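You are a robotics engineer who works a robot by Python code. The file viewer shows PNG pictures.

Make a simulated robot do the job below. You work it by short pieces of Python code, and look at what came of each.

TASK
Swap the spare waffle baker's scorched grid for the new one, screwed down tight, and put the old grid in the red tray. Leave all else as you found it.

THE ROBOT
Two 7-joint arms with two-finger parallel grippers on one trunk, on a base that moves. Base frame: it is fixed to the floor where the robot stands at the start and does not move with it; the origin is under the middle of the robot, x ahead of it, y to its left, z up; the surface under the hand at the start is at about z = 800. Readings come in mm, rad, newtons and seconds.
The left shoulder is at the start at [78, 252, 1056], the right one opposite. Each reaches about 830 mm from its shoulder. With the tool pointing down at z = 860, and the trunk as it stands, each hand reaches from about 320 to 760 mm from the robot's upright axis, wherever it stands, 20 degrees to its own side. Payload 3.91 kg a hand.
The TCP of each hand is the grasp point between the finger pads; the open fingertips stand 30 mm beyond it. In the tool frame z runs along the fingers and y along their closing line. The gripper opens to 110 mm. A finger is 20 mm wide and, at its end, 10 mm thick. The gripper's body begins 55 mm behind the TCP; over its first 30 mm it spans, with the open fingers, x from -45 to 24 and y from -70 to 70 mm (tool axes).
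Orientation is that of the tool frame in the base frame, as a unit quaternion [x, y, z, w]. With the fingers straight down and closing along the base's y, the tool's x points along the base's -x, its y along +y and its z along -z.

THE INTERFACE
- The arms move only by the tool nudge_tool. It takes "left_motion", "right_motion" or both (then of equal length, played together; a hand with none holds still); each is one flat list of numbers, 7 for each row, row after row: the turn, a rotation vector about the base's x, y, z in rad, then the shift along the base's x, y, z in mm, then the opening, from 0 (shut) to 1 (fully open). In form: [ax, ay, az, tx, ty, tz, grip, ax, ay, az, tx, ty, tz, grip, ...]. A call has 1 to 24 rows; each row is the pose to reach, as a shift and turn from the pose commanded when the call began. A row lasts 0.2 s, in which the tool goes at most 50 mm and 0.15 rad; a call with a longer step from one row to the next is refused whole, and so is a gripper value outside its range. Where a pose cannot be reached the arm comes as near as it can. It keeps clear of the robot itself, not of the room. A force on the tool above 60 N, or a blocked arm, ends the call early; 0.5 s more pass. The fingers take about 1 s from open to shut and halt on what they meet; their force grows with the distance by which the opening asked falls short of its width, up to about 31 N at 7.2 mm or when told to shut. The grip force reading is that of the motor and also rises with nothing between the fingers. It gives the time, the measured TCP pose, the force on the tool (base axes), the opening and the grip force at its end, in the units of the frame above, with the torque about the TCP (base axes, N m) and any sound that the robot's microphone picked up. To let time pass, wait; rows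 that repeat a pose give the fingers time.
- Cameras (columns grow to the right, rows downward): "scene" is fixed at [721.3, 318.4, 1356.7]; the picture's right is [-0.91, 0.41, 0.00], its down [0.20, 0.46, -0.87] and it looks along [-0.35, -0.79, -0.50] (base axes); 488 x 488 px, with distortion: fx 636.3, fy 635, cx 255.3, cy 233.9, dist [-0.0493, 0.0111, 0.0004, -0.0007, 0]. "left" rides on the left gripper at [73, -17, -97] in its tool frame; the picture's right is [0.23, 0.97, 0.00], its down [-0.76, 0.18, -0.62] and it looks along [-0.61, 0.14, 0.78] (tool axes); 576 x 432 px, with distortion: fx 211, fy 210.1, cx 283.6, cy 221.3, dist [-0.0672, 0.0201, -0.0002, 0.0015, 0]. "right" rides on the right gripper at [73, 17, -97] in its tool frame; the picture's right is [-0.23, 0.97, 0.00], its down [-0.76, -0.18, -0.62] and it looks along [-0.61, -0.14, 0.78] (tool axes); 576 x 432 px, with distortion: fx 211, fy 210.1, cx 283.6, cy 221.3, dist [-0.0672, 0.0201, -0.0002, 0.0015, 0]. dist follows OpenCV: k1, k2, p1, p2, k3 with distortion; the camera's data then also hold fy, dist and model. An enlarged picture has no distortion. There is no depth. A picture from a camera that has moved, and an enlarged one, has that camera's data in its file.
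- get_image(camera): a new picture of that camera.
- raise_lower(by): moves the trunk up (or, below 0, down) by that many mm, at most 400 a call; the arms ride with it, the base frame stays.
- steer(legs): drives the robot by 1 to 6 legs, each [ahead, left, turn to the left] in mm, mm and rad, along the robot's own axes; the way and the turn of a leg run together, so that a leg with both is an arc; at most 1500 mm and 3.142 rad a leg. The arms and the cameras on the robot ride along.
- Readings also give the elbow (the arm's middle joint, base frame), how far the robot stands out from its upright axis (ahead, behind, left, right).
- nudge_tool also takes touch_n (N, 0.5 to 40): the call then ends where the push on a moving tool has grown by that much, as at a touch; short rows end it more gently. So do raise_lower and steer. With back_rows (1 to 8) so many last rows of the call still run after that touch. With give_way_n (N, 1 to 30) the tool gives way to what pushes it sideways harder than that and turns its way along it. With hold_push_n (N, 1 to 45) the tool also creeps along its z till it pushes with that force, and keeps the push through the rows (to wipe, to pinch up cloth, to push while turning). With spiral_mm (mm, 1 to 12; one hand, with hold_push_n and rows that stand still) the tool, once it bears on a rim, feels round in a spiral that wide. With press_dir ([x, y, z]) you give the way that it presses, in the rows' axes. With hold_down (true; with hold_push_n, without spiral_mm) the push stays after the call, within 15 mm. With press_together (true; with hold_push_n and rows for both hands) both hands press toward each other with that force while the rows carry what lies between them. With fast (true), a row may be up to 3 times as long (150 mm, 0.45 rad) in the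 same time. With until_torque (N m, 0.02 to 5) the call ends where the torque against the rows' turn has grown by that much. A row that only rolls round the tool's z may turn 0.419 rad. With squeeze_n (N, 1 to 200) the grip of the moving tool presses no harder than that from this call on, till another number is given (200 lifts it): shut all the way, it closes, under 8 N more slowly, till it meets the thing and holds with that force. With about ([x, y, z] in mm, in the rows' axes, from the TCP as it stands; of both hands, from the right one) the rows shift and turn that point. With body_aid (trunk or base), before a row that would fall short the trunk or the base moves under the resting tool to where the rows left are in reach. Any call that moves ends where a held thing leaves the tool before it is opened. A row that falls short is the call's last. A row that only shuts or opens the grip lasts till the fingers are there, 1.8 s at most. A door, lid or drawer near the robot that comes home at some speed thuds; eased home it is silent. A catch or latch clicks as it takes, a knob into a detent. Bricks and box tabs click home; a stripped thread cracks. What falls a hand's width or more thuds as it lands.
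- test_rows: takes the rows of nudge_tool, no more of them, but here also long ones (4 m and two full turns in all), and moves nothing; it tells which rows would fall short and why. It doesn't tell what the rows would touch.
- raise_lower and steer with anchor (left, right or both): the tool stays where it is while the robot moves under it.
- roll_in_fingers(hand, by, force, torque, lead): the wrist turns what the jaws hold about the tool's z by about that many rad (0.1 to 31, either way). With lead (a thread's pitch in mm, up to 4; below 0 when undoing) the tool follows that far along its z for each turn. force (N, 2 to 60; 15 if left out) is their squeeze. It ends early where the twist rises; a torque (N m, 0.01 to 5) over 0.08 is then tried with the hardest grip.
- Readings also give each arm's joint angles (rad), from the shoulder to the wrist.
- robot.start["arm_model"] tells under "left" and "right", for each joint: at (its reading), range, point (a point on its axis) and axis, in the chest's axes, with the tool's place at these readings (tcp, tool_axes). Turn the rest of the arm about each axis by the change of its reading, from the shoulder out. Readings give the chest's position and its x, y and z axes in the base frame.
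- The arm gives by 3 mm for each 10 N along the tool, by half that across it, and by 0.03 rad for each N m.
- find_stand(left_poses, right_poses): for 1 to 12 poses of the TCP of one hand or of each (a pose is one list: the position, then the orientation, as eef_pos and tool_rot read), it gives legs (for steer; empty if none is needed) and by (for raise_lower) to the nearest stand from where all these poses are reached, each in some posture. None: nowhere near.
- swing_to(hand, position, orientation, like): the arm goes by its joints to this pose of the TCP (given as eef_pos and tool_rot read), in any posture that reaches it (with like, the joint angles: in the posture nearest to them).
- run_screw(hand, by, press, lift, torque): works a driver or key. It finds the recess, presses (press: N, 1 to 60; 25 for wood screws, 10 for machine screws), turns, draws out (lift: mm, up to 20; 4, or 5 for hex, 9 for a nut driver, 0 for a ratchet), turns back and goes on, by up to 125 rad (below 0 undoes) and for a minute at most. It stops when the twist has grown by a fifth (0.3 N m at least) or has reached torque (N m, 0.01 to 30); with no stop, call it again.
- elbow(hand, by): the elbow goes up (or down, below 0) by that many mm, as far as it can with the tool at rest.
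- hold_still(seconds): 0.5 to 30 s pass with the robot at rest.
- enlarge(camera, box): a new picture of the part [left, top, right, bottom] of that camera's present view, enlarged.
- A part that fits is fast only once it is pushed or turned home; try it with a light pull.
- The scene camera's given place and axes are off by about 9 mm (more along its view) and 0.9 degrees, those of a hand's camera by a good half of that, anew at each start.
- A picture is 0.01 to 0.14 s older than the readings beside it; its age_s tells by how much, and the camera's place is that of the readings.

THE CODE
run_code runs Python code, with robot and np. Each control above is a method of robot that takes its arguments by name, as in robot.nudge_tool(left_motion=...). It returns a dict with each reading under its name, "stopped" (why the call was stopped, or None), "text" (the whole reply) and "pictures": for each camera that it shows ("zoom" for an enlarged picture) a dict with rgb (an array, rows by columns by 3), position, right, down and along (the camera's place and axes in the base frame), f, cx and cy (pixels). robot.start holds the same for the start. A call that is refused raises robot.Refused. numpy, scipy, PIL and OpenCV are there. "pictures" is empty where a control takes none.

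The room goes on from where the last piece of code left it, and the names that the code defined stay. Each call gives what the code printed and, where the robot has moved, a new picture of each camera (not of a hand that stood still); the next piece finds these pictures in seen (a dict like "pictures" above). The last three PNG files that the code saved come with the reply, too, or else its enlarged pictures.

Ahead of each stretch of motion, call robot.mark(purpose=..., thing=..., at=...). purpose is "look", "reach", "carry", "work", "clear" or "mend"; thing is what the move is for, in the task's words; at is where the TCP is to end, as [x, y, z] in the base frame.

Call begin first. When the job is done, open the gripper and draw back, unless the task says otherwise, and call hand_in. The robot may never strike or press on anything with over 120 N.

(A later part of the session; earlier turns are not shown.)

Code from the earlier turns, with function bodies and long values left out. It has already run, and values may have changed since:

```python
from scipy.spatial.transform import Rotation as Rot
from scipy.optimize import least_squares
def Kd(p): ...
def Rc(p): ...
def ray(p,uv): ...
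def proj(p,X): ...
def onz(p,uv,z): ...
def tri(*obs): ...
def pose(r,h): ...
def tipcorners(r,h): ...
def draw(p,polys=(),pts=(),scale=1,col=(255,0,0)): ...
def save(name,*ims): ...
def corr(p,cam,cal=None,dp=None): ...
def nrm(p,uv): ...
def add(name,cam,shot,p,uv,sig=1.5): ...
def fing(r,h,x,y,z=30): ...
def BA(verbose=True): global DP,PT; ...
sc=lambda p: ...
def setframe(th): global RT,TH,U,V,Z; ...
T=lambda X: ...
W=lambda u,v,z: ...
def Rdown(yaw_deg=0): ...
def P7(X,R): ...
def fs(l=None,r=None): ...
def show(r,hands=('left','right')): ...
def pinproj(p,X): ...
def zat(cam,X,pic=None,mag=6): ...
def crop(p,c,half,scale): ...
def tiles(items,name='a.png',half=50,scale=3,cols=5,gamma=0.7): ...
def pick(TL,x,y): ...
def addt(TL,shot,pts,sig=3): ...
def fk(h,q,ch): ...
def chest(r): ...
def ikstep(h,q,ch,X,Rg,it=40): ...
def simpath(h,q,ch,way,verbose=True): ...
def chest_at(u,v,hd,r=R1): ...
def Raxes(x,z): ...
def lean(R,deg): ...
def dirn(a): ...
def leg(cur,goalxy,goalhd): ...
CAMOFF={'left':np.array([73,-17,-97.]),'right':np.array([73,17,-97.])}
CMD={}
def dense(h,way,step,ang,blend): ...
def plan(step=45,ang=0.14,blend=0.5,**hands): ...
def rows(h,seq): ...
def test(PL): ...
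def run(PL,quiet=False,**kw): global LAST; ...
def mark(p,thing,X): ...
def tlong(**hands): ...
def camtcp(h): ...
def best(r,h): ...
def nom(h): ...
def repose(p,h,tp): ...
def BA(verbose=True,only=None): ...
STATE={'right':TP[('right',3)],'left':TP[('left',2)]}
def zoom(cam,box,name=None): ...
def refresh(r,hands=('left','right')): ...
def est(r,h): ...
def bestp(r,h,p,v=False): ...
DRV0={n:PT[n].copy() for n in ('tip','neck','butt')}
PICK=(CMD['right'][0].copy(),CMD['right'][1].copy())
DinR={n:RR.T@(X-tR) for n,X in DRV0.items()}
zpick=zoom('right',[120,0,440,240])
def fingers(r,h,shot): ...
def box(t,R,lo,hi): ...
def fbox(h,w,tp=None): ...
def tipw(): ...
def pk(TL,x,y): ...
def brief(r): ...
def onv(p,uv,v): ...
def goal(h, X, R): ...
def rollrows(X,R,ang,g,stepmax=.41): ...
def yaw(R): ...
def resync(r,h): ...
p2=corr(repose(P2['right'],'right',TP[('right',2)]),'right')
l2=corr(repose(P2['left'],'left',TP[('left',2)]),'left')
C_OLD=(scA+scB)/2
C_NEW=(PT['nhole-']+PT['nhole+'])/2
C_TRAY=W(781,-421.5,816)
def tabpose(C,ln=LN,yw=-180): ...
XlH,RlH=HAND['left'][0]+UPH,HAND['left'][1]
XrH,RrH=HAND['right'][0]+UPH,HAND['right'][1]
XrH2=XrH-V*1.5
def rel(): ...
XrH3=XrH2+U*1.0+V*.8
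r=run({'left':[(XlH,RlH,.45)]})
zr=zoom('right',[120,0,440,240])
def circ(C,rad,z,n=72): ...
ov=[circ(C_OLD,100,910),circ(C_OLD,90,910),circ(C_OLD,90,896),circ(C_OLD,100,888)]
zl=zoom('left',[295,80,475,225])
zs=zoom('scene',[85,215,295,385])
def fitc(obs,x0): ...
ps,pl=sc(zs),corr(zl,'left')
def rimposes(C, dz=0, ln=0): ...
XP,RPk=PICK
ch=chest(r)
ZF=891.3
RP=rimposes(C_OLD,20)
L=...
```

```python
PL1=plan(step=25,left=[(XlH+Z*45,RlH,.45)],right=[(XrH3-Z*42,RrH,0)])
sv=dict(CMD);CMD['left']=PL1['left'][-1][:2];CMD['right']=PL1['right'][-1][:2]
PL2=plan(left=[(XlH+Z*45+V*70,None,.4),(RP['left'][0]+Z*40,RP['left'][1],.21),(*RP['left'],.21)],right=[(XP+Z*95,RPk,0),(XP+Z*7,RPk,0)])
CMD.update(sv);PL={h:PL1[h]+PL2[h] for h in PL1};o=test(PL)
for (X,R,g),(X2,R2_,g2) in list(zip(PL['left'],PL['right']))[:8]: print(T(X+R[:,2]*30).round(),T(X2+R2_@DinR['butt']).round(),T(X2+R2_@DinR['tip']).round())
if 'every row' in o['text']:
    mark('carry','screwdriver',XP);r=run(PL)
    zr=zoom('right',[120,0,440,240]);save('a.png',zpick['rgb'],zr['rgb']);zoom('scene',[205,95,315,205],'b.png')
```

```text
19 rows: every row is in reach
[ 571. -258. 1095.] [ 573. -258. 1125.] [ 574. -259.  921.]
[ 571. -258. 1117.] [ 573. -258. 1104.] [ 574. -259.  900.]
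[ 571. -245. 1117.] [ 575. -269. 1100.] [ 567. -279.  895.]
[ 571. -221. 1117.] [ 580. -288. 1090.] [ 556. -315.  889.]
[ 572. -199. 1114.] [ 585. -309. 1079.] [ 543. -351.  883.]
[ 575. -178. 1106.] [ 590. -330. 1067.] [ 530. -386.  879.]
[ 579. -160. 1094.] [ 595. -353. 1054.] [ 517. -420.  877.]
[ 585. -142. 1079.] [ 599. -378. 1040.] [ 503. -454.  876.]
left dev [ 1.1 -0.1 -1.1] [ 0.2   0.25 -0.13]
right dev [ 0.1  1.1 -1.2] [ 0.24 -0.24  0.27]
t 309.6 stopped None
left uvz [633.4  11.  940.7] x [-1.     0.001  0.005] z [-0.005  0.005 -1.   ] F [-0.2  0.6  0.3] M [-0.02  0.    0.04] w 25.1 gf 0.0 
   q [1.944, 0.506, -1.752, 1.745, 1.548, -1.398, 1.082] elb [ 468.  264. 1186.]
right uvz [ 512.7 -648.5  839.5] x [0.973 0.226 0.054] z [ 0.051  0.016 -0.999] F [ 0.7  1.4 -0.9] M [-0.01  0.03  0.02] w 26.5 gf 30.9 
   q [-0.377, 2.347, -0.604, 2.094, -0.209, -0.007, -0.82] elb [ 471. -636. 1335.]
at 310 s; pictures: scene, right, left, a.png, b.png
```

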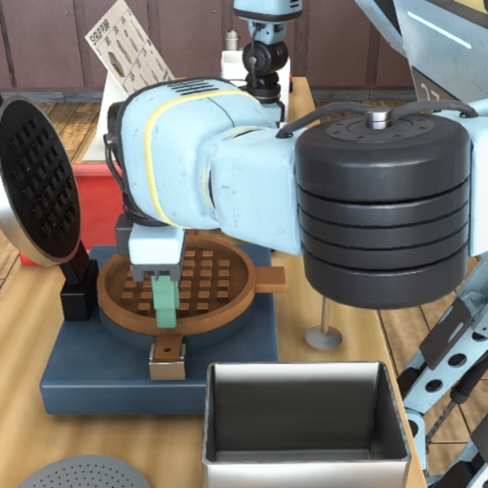

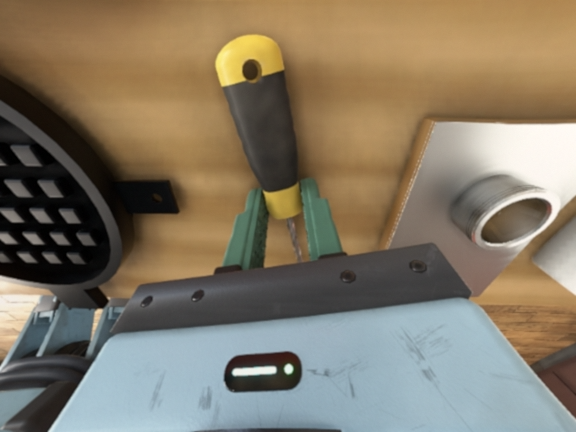

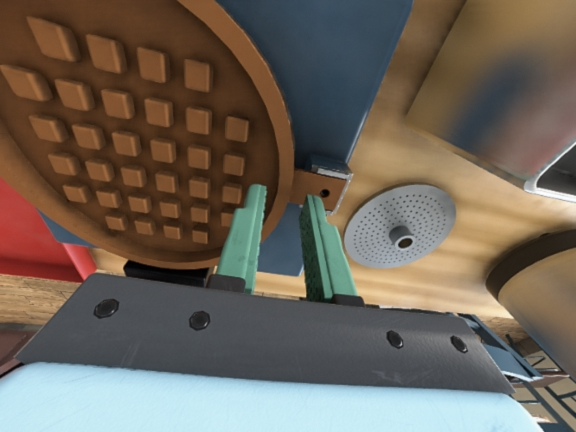

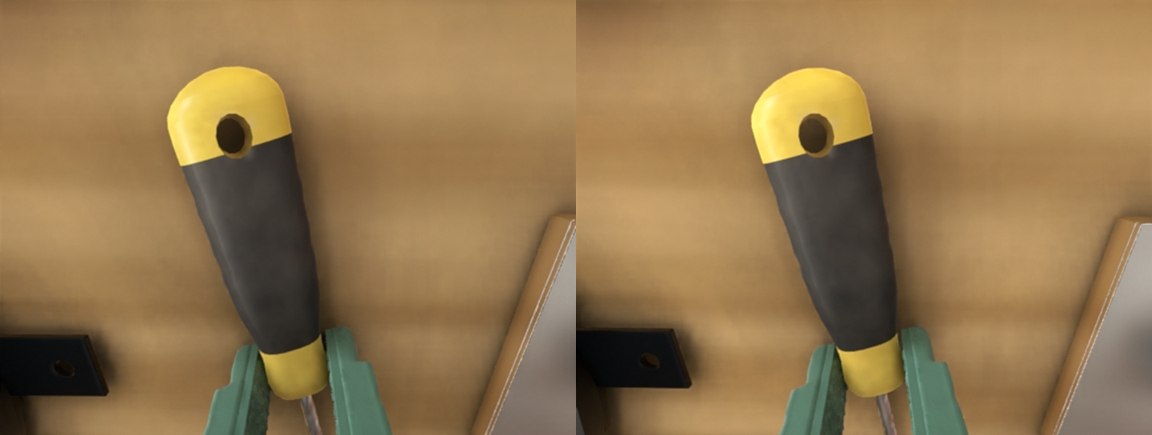

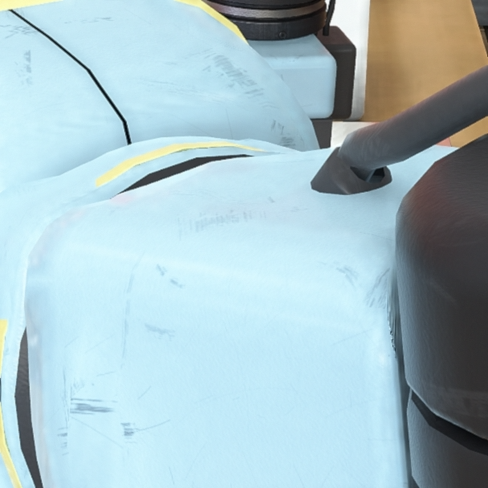

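```python
r=run({'right':[(XP+Z*z,RPk,0) for z in (3.5,1.5,0,-1)]},touch_n=2.5)
X0,R0_=CMD['right'];PICK2=STATE['right']
mark('clear','screwdriver',X0+Z*85)
r=run({'right':[(X0,R0_,.42)]+[(X0+Z*z,R0_,.42) for z in (20,60,85)]})
zc=zoom('right',[160,30,440,240]);save('a.png',draw(corr(zc,'right'),[np.array([DRV0['butt'],DRV0['tip']])]))
ch=chest(r);q0=np.array(r['right_joint angles'])
XS,RS=RP['right'][0]+Z*45,RP['right'][1]
def jpath(h,q0,q1,ch):
    for s in np.linspace(0,1,9):
        t,R,pts,_=fk(h,q0+(q1-q0)*s,ch);print(round(s,2),'tip',T(t+R[:,2]*30).round(),'z',T(R[:,2]).round(2),'cam',T(t+R@CAMOFF[h]).round(),'wr',T(pts[5]).round(),'elb',T(pts[3]).round())
q1,e,a_,pts=ikstep('right',[1.9,.5,-1.7,1.85,-1.65,1.45,-1.6],ch,XS,RS);print(q1,e)
jpath('right',q0,q1,ch)
```

```text
right dev [0.  1.4 2.8] [ 0.3  -0.21  0.24]
!! ['t: 310.9', "right joints allow a turn about the tool's z of: [5.585, -3.491]", "stopped in row 4 (right hand): the force on the tool changed by as much as was asked; the commanded pose now lies on the row's line, as far along as the tool got"]
t 310.9 stopped stopped in row 4 (right hand): the force on the tool changed by as much as was asked; the commanded pose now lies on the row's line, as far along as the tool got
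right uvz [ 512.6 -647.3  835.1] x [0.973 0.226 0.054] z [ 0.051  0.016 -0.999] F [-0.4  0.5 -0.3] M [-0.04 -0.02  0.01] w 26.5 gf 31.6 
   q [-0.394, 2.339, -0.593, 2.087, -0.209, -0.014, -0.82] elb [ 468. -636. 1333.]
right dev [0.4 0.1 0.7] [-0.07 -0.02  0.03]
t 312.4 stopped None
right uvz [ 513.1 -647.3  920.7] x [0.973 0.226 0.054] z [ 0.051  0.016 -0.999] F [0.2 0.5 0.1] M [0.01 0.03 0.03] w 46.5 gf 0.1 
   q [-0.098, 2.498, -0.761, 2.197, -0.215, 0.15, -0.813] elb [ 427. -605. 1407.]
[ 1.966  0.454 -1.642  1.835 -1.561  1.507 -1.606] 4.340553304492921e-06
0.0 tip [ 516. -647.  891.] z [ 0.05  0.01 -1.  ] cam [ 584. -649. 1022.] wr [ 504. -650. 1111.] elb [ 429. -608. 1407.]
0.12 tip [ 504. -617.  876.] z [ 0.08  0.27 -0.96] cam [ 567. -644. 1007.] wr [ 486. -676. 1088.] elb [ 364. -677. 1371.]
0.25 tip [ 502. -561.  856.] z [ 0.07  0.5  -0.86] cam [ 563. -605.  983.] wr [ 487. -672. 1046.] elb [ 324. -724. 1303.]
0.38 tip [ 510. -486.  842.] z [-0.01  0.68 -0.74] cam [ 572. -538.  966.] wr [ 513. -635. 1004.] elb [ 321. -743. 1220.]
0.5 tip [ 524. -404.  842.] z [-0.16  0.75 -0.64] cam [ 584. -453.  967.] wr [ 560. -569.  984.] elb [ 356. -733. 1146.]
0.62 tip [ 540. -328.  853.] z [-0.33  0.69 -0.65] cam [ 590. -363.  988.] wr [ 612. -480.  995.] elb [ 419. -697. 1100.]
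0.75 tip [ 561. -265.  874.] z [-0.4   0.51 -0.76] cam [ 585. -280. 1019.] wr [ 650. -378. 1040.] elb [ 493. -639. 1094.]
0.88 tip [ 591. -217.  906.] z [-0.3   0.26 -0.92] cam [ 572. -213. 1052.] wr [ 658. -275. 1107.] elb [ 556. -565. 1130.]
1.0 tip [ 632. -179.  958.] z [ 0.  0. -1.] cam [ 559. -162. 1085.] wr [ 632. -179. 1178.] elb [ 591. -484. 1197.]
at 312 s; pictures: scene, right, a.png
```

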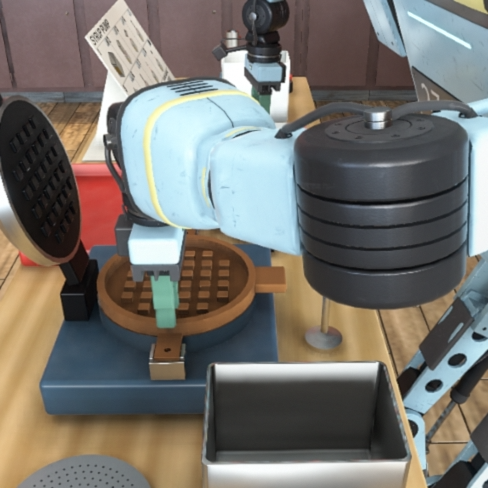

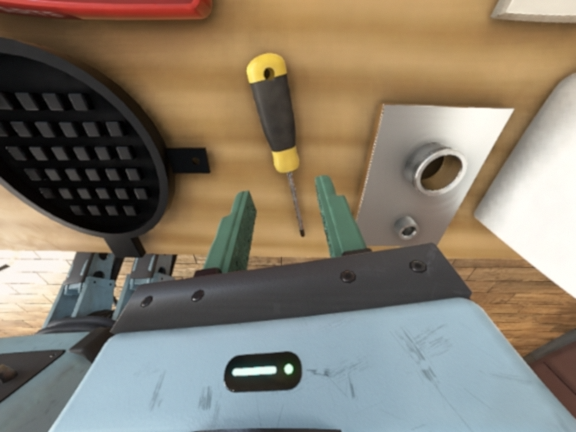

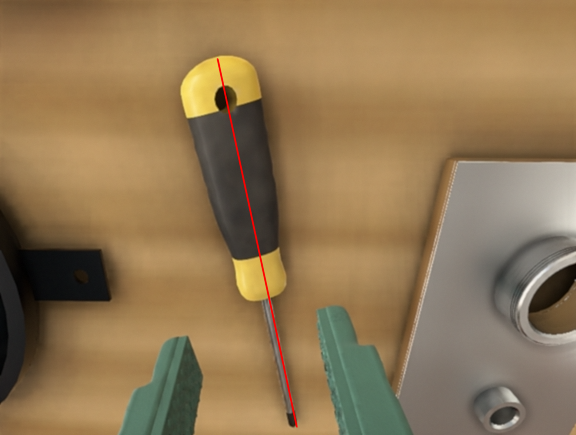

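```python
tlong(right=[(W(600,-420,960),Rdown(-85),.3),(XS,RS,.21)])
def jmin(h,q0,q1,ch,w=46):
    lo=[]
    for s in np.linspace(0,1,21):
        t,R,pts,_=fk(h,q0+(q1-q0)*s,ch);lo.append(min((t+R@np.array(p))[2] for p in [(x,y,30) for x in (-10,10) for y in (-w/2-10,w/2+10)]+[(x,y,-55) for x in (-45,24) for y in (-70,70)]))
    return np.min(lo).round(),np.argmin(lo)
C_=[]
for pos,yw in [((620,-260,1030),-30),((610,-330,1020),-60),((600,-400,1010),-90),((580,-480,990),-120),((620,-330,1020),-120)]:
    qa,e,a_,pts=ikstep('right',[1.9,.8,-1.7,2,-1.6,1.45,-1.6-np.radians(yw)-.3],ch,W(*pos),Rdown(yw));print(pos,yw,qa,round(e),T(pts[3]).round(),jmin('right',q0,qa,ch));C_.append((W(*pos),Rdown(yw),qa))
```

```text
right hand would fall short: row 2 (row 2: joint 1, 2 at its end (1 is at the shoulder); short by 41.0 mm and 0.262 rad; another posture of the arm reaches the last pose; with body_aid the robot looks for a place from which the rows are in reach)
(620, -260, 1030) -30 [ 2.091  0.703 -1.659  2.03  -1.46   1.529 -1.143] 0 [ 561. -563. 1229.] (np.float64(854.0), np.int64(8))
(610, -330, 1020) -60 [ 2.082  0.927 -1.675  2.155 -1.492  1.533 -0.717] 0 [ 522. -626. 1219.] (np.float64(865.0), np.int64(8))
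(600, -400, 1010) -90 [ 2.068  1.156 -1.687  2.23  -1.527  1.542 -0.345] 0 [ 468. -679. 1208.] (np.float64(876.0), np.int64(9))
(580, -480, 990) -120 [ 2.016  1.426 -1.69   2.279 -1.589  1.532 -0.038] 0 [ 391. -724. 1193.] (np.float64(886.0), np.int64(11))
(620, -330, 1020) -120 [ 2.081  0.918 -1.676  2.118 -1.492  1.533  0.303] 0 [ 524. -623. 1219.] (np.float64(862.0), np.int64(8))
at 312 s; pictures: scene
```

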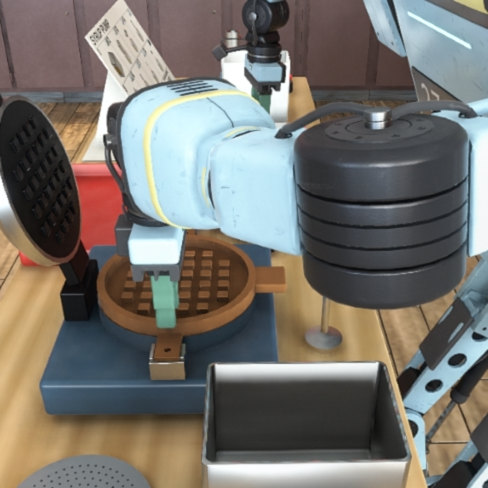

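```python
Xm,Rm,qm=C_[2]
mark('reach','scorched grid',RP['right'][0]-Z*20)
r=robot.swing_to(hand='right',position=P7(Xm,Rm)[:3],orientation=P7(Xm,Rm)[3:],like=[float(a) for a in qm]);LAST=r;brief(r);show(r,('right',));resync(r,'right')
PL=plan(right=[(RP['right'][0]+Z*30,RP['right'][1],.21),(*RP['right'],.21)],blend=.4);o=test(PL)
if 'every row' in o['text'] and not r['stopped']:
    r=run(PL);refresh(r)
    def gridov(C): return [circ(C,100,C[2]+15),circ(C,90,C[2]+15),circ(C+V*127.8,3.5,C[2]),circ(C-V*127.8,3.5,C[2])]
    def both(C,name='a.png',drop=0,mag=3):
        ims=[];ps={}
        for h,s in (('right',-1),('left',1)):
            p=corr(zat(h,C+V*105*s+Z*10,mag=mag),h);t,R=STATE[h];ps[h]=p
            ims.append(draw(p,gridov(C)+fbox(h,LAST[h+'_grip_width'],(t-Z*drop,R))[1::6],col=(0,255,0)))
        save(name,*ims);return ps
    both(C_OLD,drop=9)
```

```text
['t: 317.7']
t 317.7 stopped None
right uvz [ 599.  -399.8 1010.5] x [0.001 1.    0.003] z [ 0.002  0.003 -1.   ] F [-0.7 -0.2 -0.6] M [ 0.02 -0.04  0.  ] w 46.5 gf 0.0 
   q [2.018, 1.157, -1.62, 2.231, -1.534, 1.566, -0.342] elb [ 468. -679. 1200.]
14 rows: every row is in reach
right dev [-0.5 -1.9 -3. ] [-0.44 -0.03 -0.2 ]
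t 321.0 stopped None
right uvz [ 630.5 -180.3  939.4] x [-1.     0.003 -0.001] z [ 0.001 -0.006 -1.   ] F [-0.6 -0.2 -0.3] M [-0.   -0.04 -0.01] w 24.5 gf 0.1 
   q [1.878, 0.449, -1.677, 1.817, -1.656, 1.464, -1.604] elb [ 590. -484. 1167.]
at 321 s; pictures: scene, right, a.png
```

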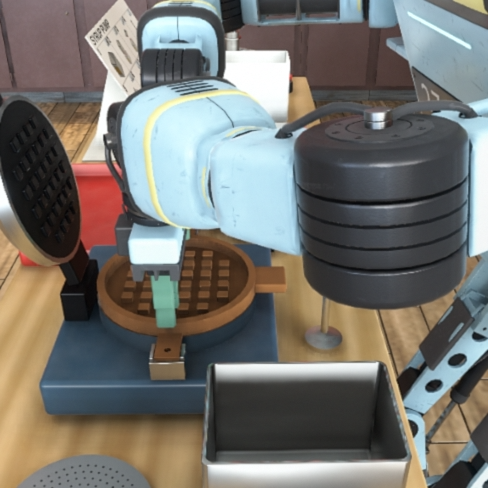

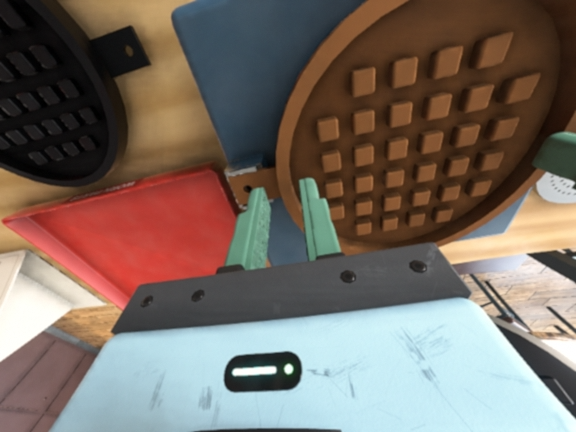

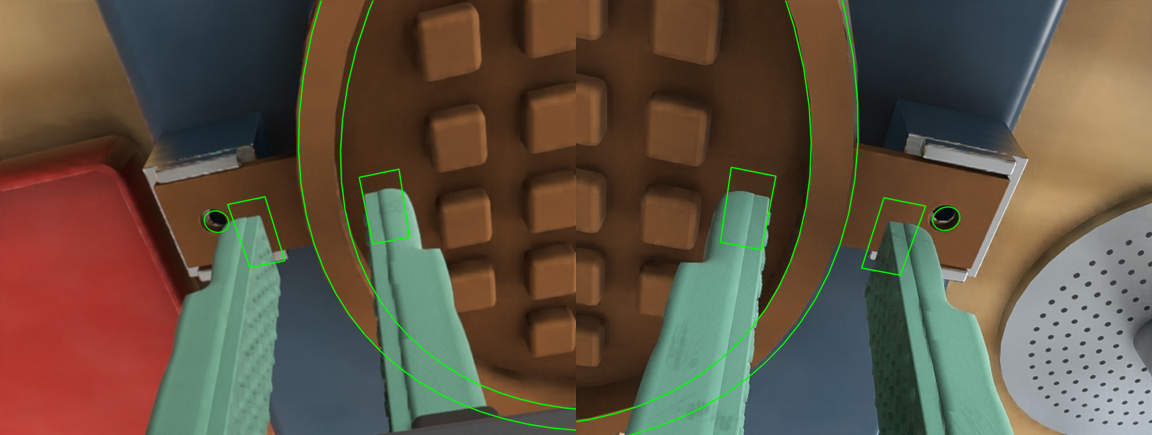

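```python
RG=rimposes(C_OLD,0.3);GO={h:goal(h,*RG[h]) for h in RG}
mark('reach','scorched grid',RG['right'][0])
PL=plan(step=12,**{h:[(*GO[h],.2)] for h in GO})
for h in PL: PL[h]+=[(*GO[h],0)]
r=run(PL);SEAT={h:(CMD[h],STATE[h]) for h in GO};PS_OLD=both(C_OLD,'a.png')
assert all(7<r[h+'_grip_width']<13 for h in GO)
mark('carry','scorched grid',rimposes(C_TRAY)['right'][0])
r=run({h:[(GO[h][0]+Z*z,GO[h][1],0) for z in (3,9,20,34,45)] for h in GO});brief(r)
both(C_OLD+Z*45,'b.png');
```

```text
left dev [ 1.3 -0.7  3.1] [ 0.34 -0.06 -0.57]
right dev [-0.7 -3.3  1.2] [-0.42 -0.27  0.08]
t 322.2 stopped None
left uvz [632.3  11.2 927.6] x [-1.     0.008 -0.005] z [ 0.006  0.003 -1.   ] F [ 0.4  3.2 10.7] M [ 0.07 -0.02 -0.3 ] w 8.9 gf 30.9 
   q [1.918, 0.506, -1.761, 1.742, 1.513, -1.375, 1.079] elb [ 467.  265. 1179.]
right uvz [ 631.2 -179.9  927.6] x [-1.    -0.004 -0.004] z [ 0.004 -0.001 -1.   ] F [-0.9 -2.5  8.3] M [-0.1  -0.01  0.08] w 9.0 gf 30.5 
   q [1.855, 0.447, -1.688, 1.808, -1.682, 1.44, -1.618] elb [ 586. -480. 1159.]
left dev [ 0.7 -0.  -2.7] [ 0.44  0.25 -0.63]
right dev [ 0.5 -1.7 -1.8] [-0.84 -0.12  0.23]
t 323.7 stopped None
left uvz [631.6  12.1 966.3] x [-1.     0.01  -0.001] z [ 0.001  0.004 -1.   ] F [-1.   5.5 -2. ] M [ 0.03 -0.13 -0.27] w 8.9 gf 30.8 
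   q [1.972, 0.518, -1.712, 1.765, 1.573, -1.445, 1.079] elb [ 464.  267. 1195.]
right uvz [ 631.4 -178.6  969.3] x [-1.    -0.009 -0.002] z [ 0.002 -0.008 -1.   ] F [ 0.9 -5.  -4.1] M [-0.27  0.06  0.13] w 9.0 gf 30.9 
   q [1.918, 0.447, -1.637, 1.822, -1.609, 1.51, -1.614] elb [ 591. -482. 1185.]
['t: 323.7', "left joints allow a turn about the tool's z of: [4.014, -1.92]", "right joints allow a turn about the tool's z of: [4.538, -1.396]"]
at 324 s; pictures: scene, right, left, a.png, b.png
```

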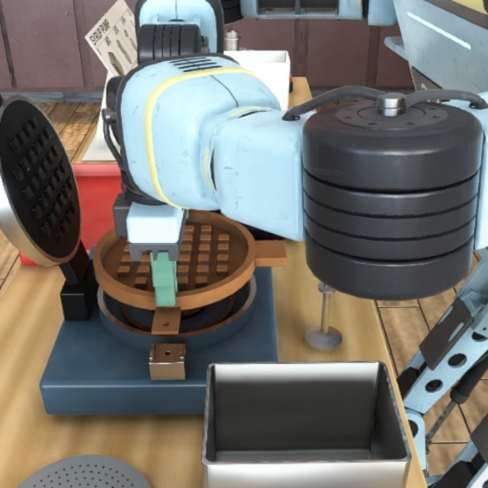

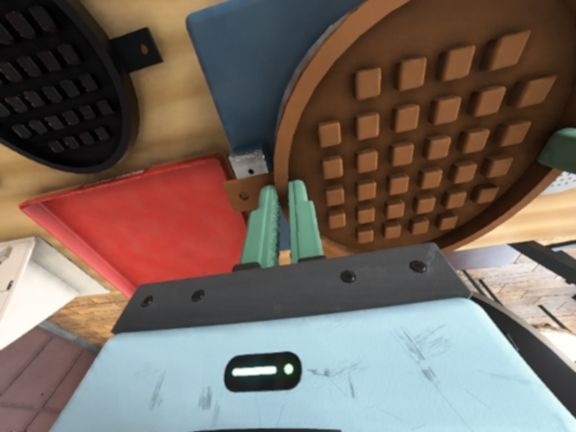

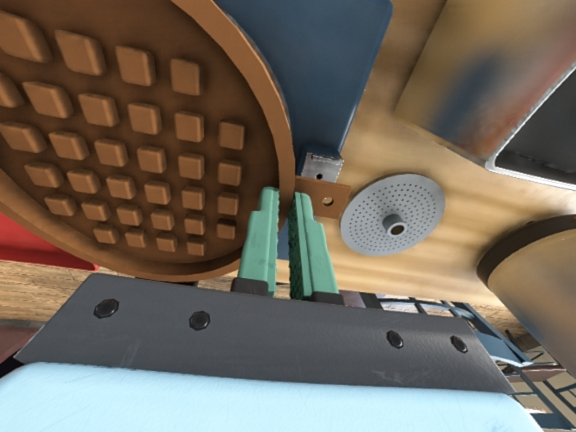

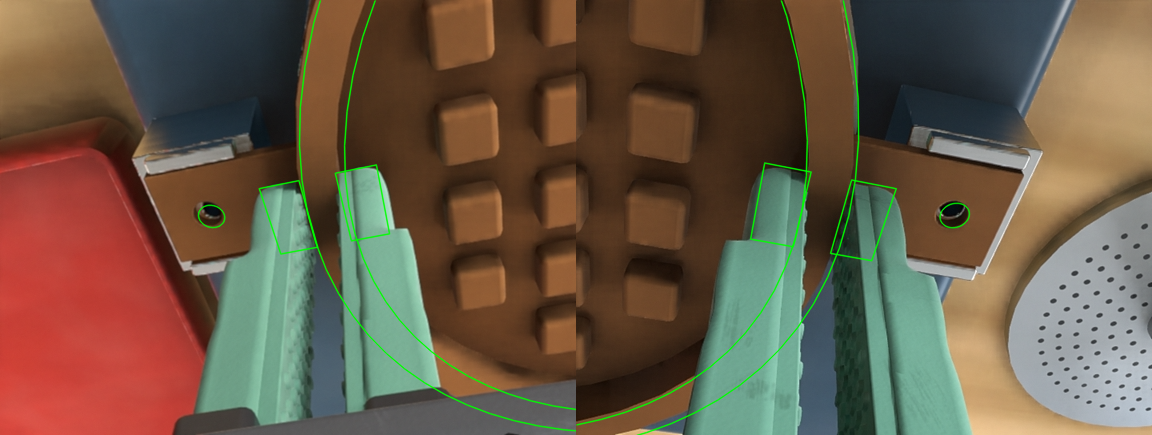

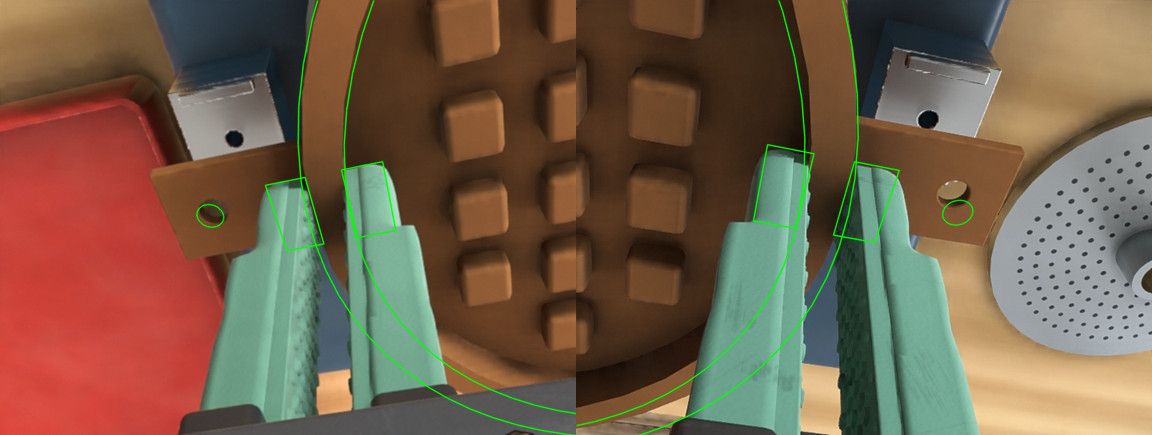

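```python
TLp=tiles([('postB','right',W(631.75,-211.4,884.4)),('postA','left',W(631.5,44.3,884.4)),('postA','scene',W(631.5,44.3,884.4)),('nhole+','right',PT['nhole+'])],'c.png',half=60,scale=3)
hold0={h:zoom(h,[210,140,360,252]) for h in ('right','left')}
def step(dv):
    global LAST
    r0=LAST;cur=r0['robot x, y, heading'];g=np.array([cur[0],cur[1],0])+dv
    old={h:STATE[h] for h in STATE}
    r=robot.steer(legs=[leg(cur,g,cur[2])]);LAST=r;brief(r);show(r);refresh(r)
    new=r['robot x, y, heading'];print(cur,new,T([new[0]-cur[0],new[1]-cur[1],0]))
    c0,C0=chest(r0);c1,C1=chest(r);dth=np.arctan2(-C1[0,1],C1[1,1])-np.arctan2(-C0[0,1],C0[1,1]);Q=Rot.from_euler('z',dth).as_matrix()
    for h in CMD:
        CMD[h]=(np.array([new[0],new[1],0])+Q@(CMD[h][0]-np.array([cur[0],cur[1],0])),Q@CMD[h][1]);print(h,'dev',T(STATE[h][0]-CMD[h][0]).round(1))
    return r
mark('carry','scorched grid to the red tray',rimposes(C_TRAY)['right'][0])
r=step(-V*285)
hold1={h:zoom(h,[210,140,360,252]) for h in ('right','left')}
save('a.png',hold0['right']['rgb'],hold1['right']['rgb']);save('b.png',hold0['left']['rgb'],hold1['left']['rgb'])
```

```text
['t: 326.8']
t 326.8 stopped None
left uvz [ 630.3 -267.4  963.6] x [-1.     0.01  -0.002] z [ 0.002  0.002 -1.   ] F [-0.6  7.1 -3.1] M [-0.02 -0.1  -0.21] w 8.9 gf 31.0 
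   q [1.972, 0.518, -1.714, 1.763, 1.573, -1.445, 1.079] elb [ 467.  -13. 1192.]
right uvz [ 630.9 -457.5  969.3] x [-1.    -0.009  0.   ] z [ 0.   -0.01 -1.  ] F [-0.2 -5.9 -4.9] M [-0.25  0.08  0.13] w 9.0 gf 31.3 
   q [1.916, 0.447, -1.637, 1.822, -1.609, 1.51, -1.618] elb [ 589. -765. 1181.]
[93.1, -228.5, -0.233] [-14.6, -486.4, -0.236] [  -1.296 -279.482    0.   ]
left dev [ 0.7 -0.3 -4.6]
right dev [-0.3 -1.7 -2.3]
at 327 s; pictures: scene, right, left, c.png, a.png, b.png
```

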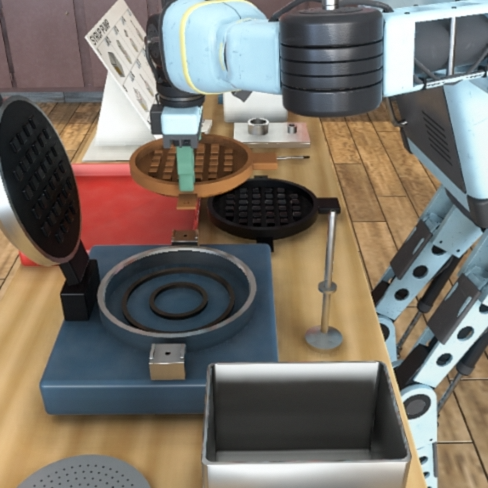

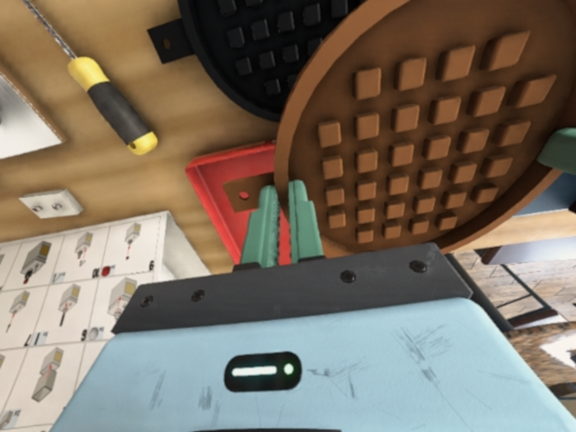

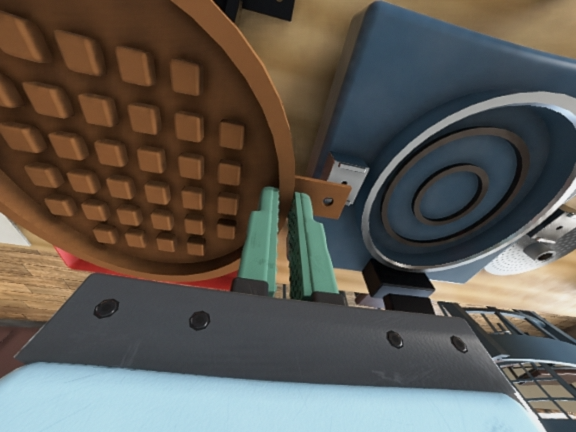

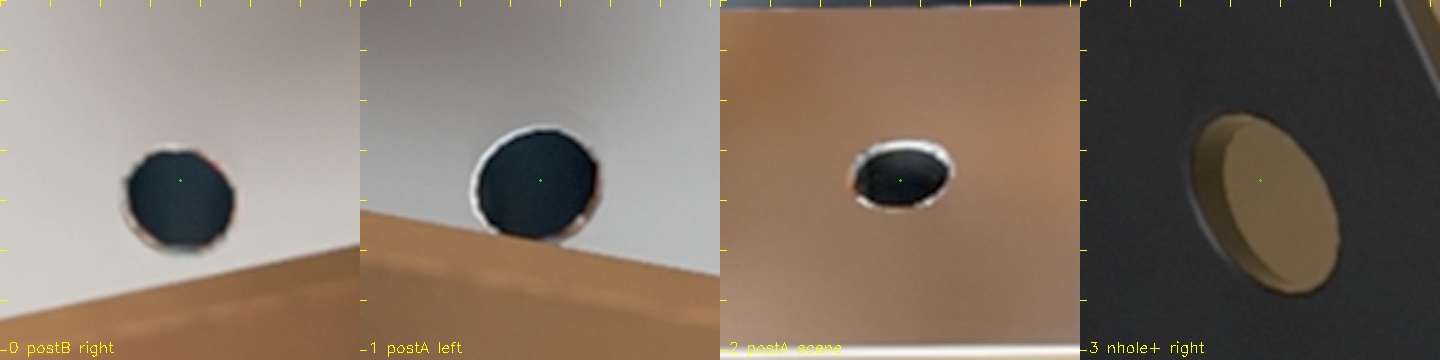

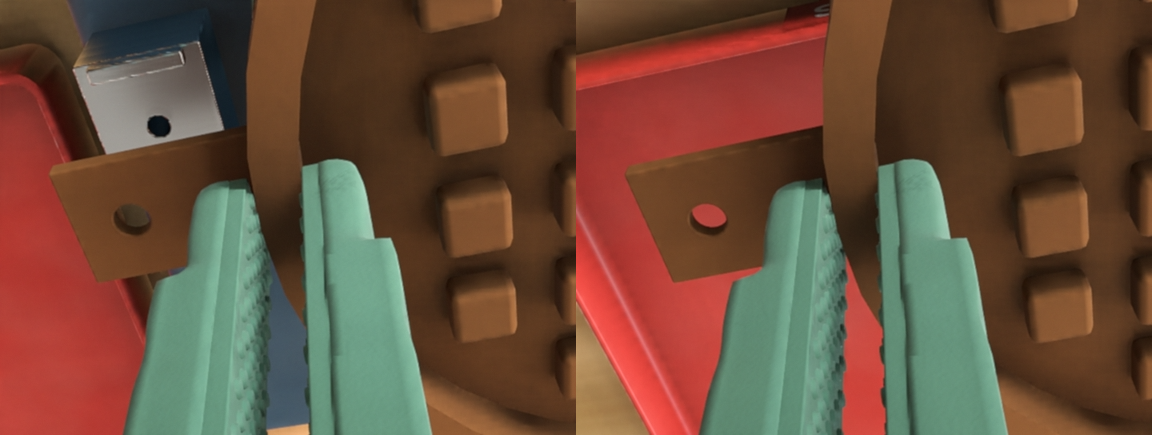

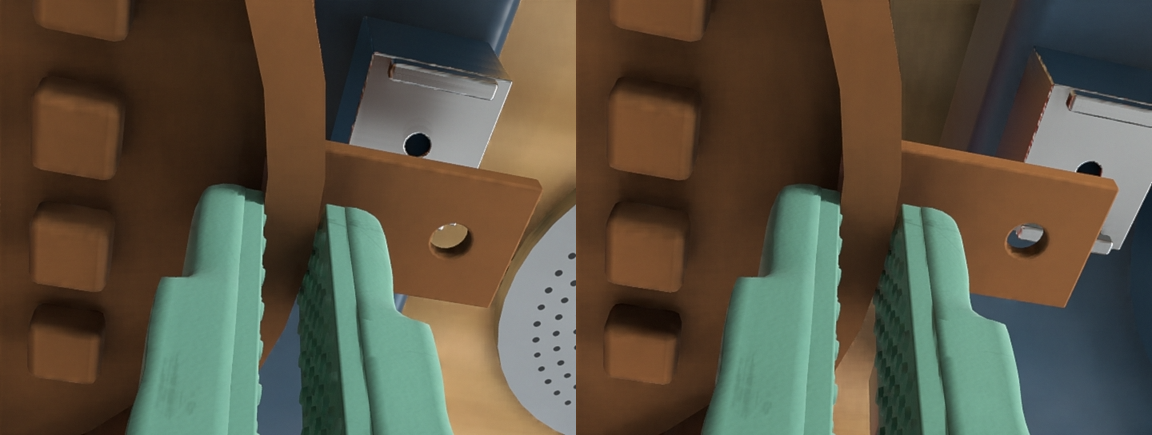

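```python
def outline(C,z):
    c=C.copy();c[2]=z
    return [circ(c,100,z),np.array([c-U*97+V*22,c-U*138+V*22,c-U*138-V*22,c-U*97-V*22]),np.array([c+U*14+V*140,c-U*14+V*140,c-U*14-V*140,c+U*14-V*140])]
ov=outline(C_TRAY,830)
A=draw(crop(p2,(310,185),90,4),ov,col=(0,255,0));B=draw(crop(l2,(140,110),90,4),ov,col=(0,255,0));save('a.png',A,B)
cen=(STATE['left'][0]+STATE['right'][0])/2;dv=C_TRAY-cen;dv[2]=0
way={h:[(CMD[h][0]+dv+Z*(900-STATE[h][0][2]),None,0),(CMD[h][0]+dv+Z*(863-STATE[h][0][2]),None,0)] for h in CMD}
PL=plan(step=32,blend=.5,**way);o=test(PL)
print([(T(a[0]).round().tolist(),T(a[0]-b[0]).round(1).tolist()) for a,b in zip(PL['left'],PL['right'])])
```

```text
8 rows: every row is in reach
[([644.0, -273.0, 963.0], [-1.3, 188.7, -1.3]), ([671.0, -284.0, 952.0], [-1.2, 188.7, -0.7]), ([698.0, -294.0, 940.0], [-1.2, 188.7, 0.0]), ([724.0, -304.0, 929.0], [-1.1, 188.7, 0.7]), ([751.0, -315.0, 917.0], [-1.1, 188.7, 1.4]), ([773.0, -323.0, 903.0], [-1.2, 188.7, 1.9]), ([780.0, -326.0, 881.0], [-1.3, 188.7, 2.1]), ([780.0, -326.0, 868.0], [-1.3, 188.7, 2.3])]
at 327 s; pictures: scene, a.png
```

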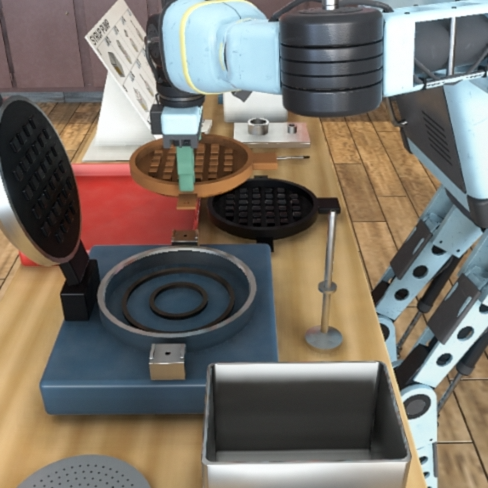

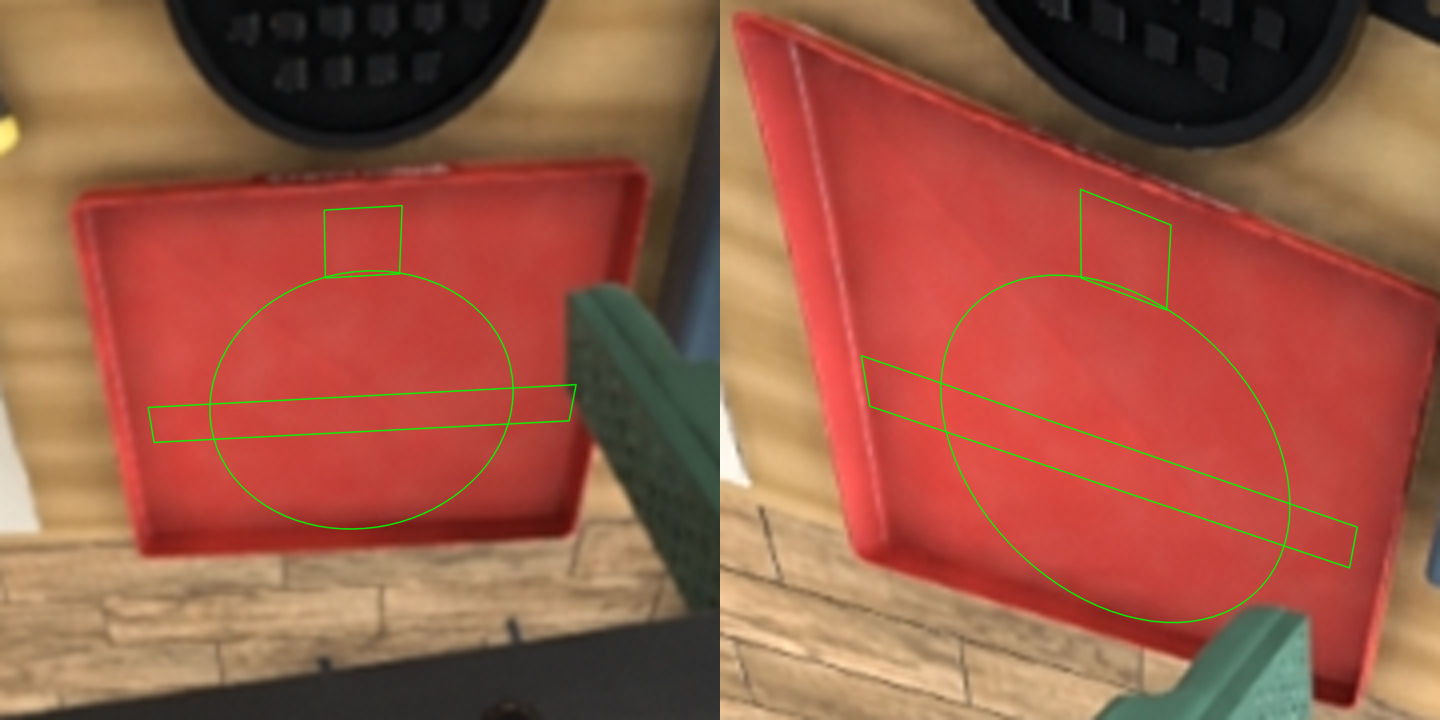

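```python
r=run(PL)
assert not r['stopped']
r=run({h:[(CMD[h][0]-Z*z,CMD[h][1],0) for z in (3,6,8,10,12,14)] for h in CMD},touch_n=4)
zoom('scene',[20,100,230,310],'a.png');both(C_TRAY,'b.png',mag=2);
```

```text
left dev [ 0.6 -1.7 -3. ] [ 0.6   0.4  -0.41]
right dev [ 0.5 -2.1 -1.2] [-0.47 -0.17  0.4 ]
t 328.8 stopped None
left uvz [ 780.4 -327.8  864.7] x [-1.     0.006  0.002] z [-0.002  0.008 -1.   ] F [-0.4  5.2 -4.2] M [ 0.13 -0.   -0.09] w 8.9 gf 31.0 
   q [1.752, -0.051, -1.712, 0.653, 1.555, -1.347, 0.557] elb [ 510. -193. 1124.]
right uvz [ 781.  -516.6  863.9] x [-1.    -0.011 -0.002] z [ 0.002  0.    -1.   ] F [ 0.3 -4.5 -2. ] M [-0.08 -0.01  0.18] w 9.1 gf 30.7 
   q [1.749, 0.391, -1.672, 1.18, -1.672, 1.344, -2.187] elb [ 588. -743. 1125.]
left dev [-0.1 -1.5  2.7] [ 0.48  0.32 -0.4 ]
right dev [-0.  -2.6  5.9] [-0.44 -0.15  0.37]
!! ['t: 330.3', "left joints allow a turn about the tool's z of: [3.491, -2.443]", "right joints allow a turn about the tool's z of: [5.236, -0.698]", "stopped in row 5 (left hand): the force on the tool changed by as much as was asked; the commanded pose now lies on the row's line, as far along as the tool got"]
t 330.3 stopped stopped in row 5 (left hand): the force on the tool changed by as much as was asked; the commanded pose now lies on the row's line, as far along as the tool got
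left uvz [ 780.5 -327.8  856.7] x [-1.     0.003  0.001] z [-0.001  0.004 -1.   ] F [1.  2.1 0.9] M [ 0.11  0.04 -0.18] w 8.9 gf 31.4 
   q [1.737, -0.061, -1.709, 0.627, 1.548, -1.339, 0.543] elb [ 511. -199. 1120.]
right uvz [ 781.2 -517.3  857.5] x [-1.    -0.011 -0.002] z [ 0.002  0.    -1.   ] F [-1.2 -2.6 -0.5] M [-0.08  0.    0.21] w 9.1 gf 30.9 
   q [1.737, 0.386, -1.674, 1.166, -1.677, 1.332, -2.192] elb [ 585. -744. 1122.]
at 330 s; pictures: scene, right, left, a.png, b.png
```

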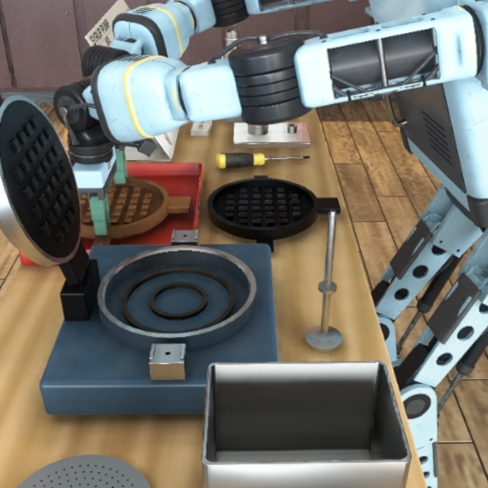

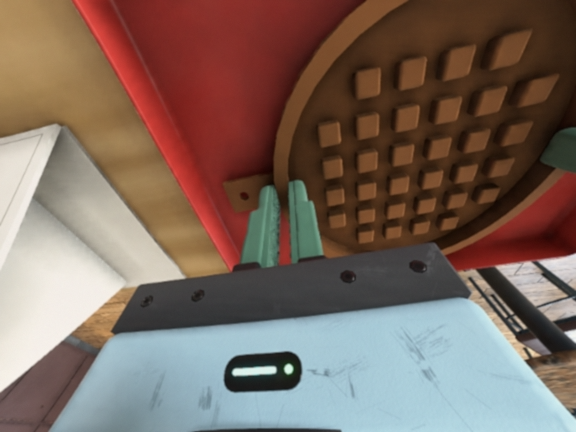

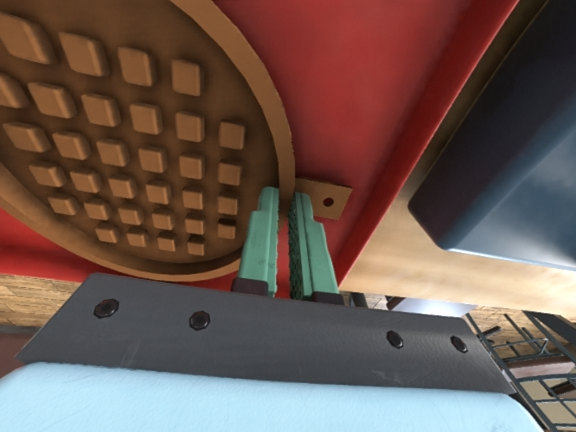

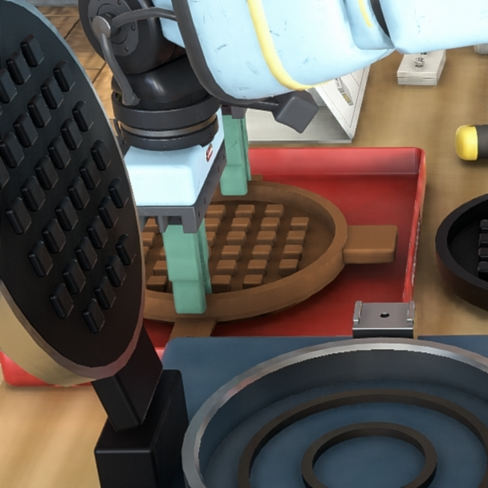

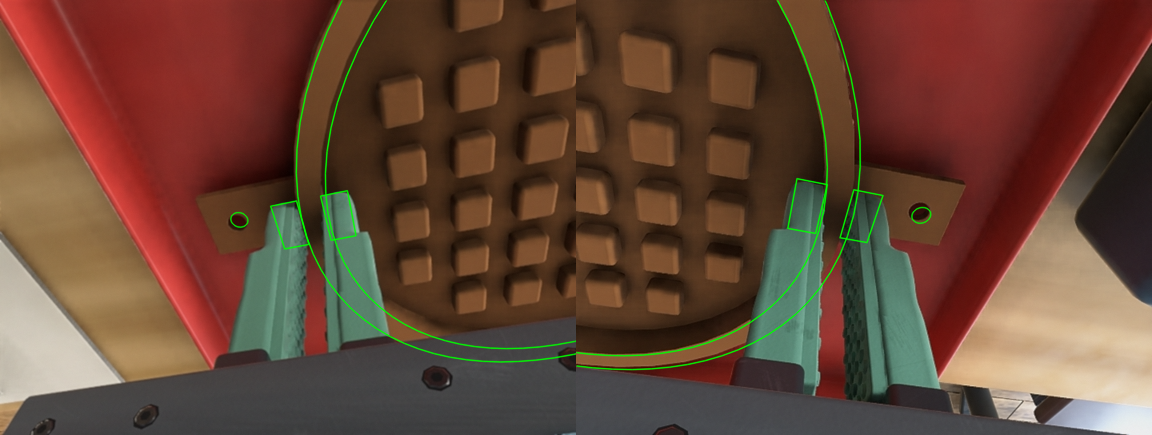

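```python
def rimposes(C,dz=0):
    R=Rdown(0);return {h:(C+V*95.4*s+Z*(38.8+dz),R) for h,s in (('left',1),('right',-1))}
RN=rimposes(C_NEW,13)
mark('clear','scorched grid',CMD['right'][0]+Z*35)
r=run({h:[(*CMD[h],.2)] for h in CMD},quiet=True)
for h in CMD: CMD[h]=((CMD[h][0]+STATE[h][0]*2)/3,STATE[h][1])
PL=plan(blend=.4,**{h:[(CMD[h][0]+Z*36,None,.2),(RN[h][0]+Z*25,RN[h][1],.2),(*RN[h],.2)] for h in CMD});o=test(PL)
print([T(a[0]).round().tolist() for a in PL['left']])
if 'every row' in o['text']:
    mark('reach','new grid',RN['right'][0]-Z*13);r=run(PL)
    _draw=draw
    def draw(p,*a,**k):
        q=dict(p);q['rgb']=(255*(p['rgb']/255.)**GAM).astype(np.uint8);return _draw(q,*a,**k)
    GAM=.6;both(C_NEW,drop=7)
```

```text
left dev [-0.1 -2.8  0.5] [-0.46  0.05  0.23]
right dev [-1.3  2.1  0. ] [ 0.45 -0.05 -0.4 ]
9 rows: every row is in reach
[[778.0, -330.0, 877.0], [751.0, -329.0, 892.0], [709.0, -329.0, 892.0], [668.0, -329.0, 892.0], [626.0, -329.0, 891.0], [584.0, -328.0, 891.0], [543.0, -328.0, 890.0], [517.0, -328.0, 880.0], [513.0, -328.0, 865.0]]
left dev [ 0.8  0.6 -0.3] [ 0.38 -0.07 -0.15]
right dev [-0.4  1.3 -0.5] [0.05 0.03 0.06]
t 333.2 stopped None
left uvz [ 513.9 -326.3  865.4] x [-1.     0.003 -0.   ] z [ 0.     0.008 -1.   ] F [-0.3 -0.1 -0.6] M [ 0.05 -0.01  0.02] w 21.9 gf 0.0 
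   q [1.777, 0.452, -1.838, 2.07, 1.272, -1.356, 1.513] elb [ 466.  -31. 1130.]
right uvz [ 512.8 -517.6  865.4] x [-1.    -0.002  0.   ] z [ 0.  0. -1.] F [-0.3 -0.1  1.1] M [-0.01 -0.   -0.02] w 22.0 gf 0.0 
   q [1.691, 0.606, -1.789, 2.232, -1.957, 1.419, -1.309] elb [ 563. -817. 1111.]
at 333 s; pictures: scene, right, left, a.png
```

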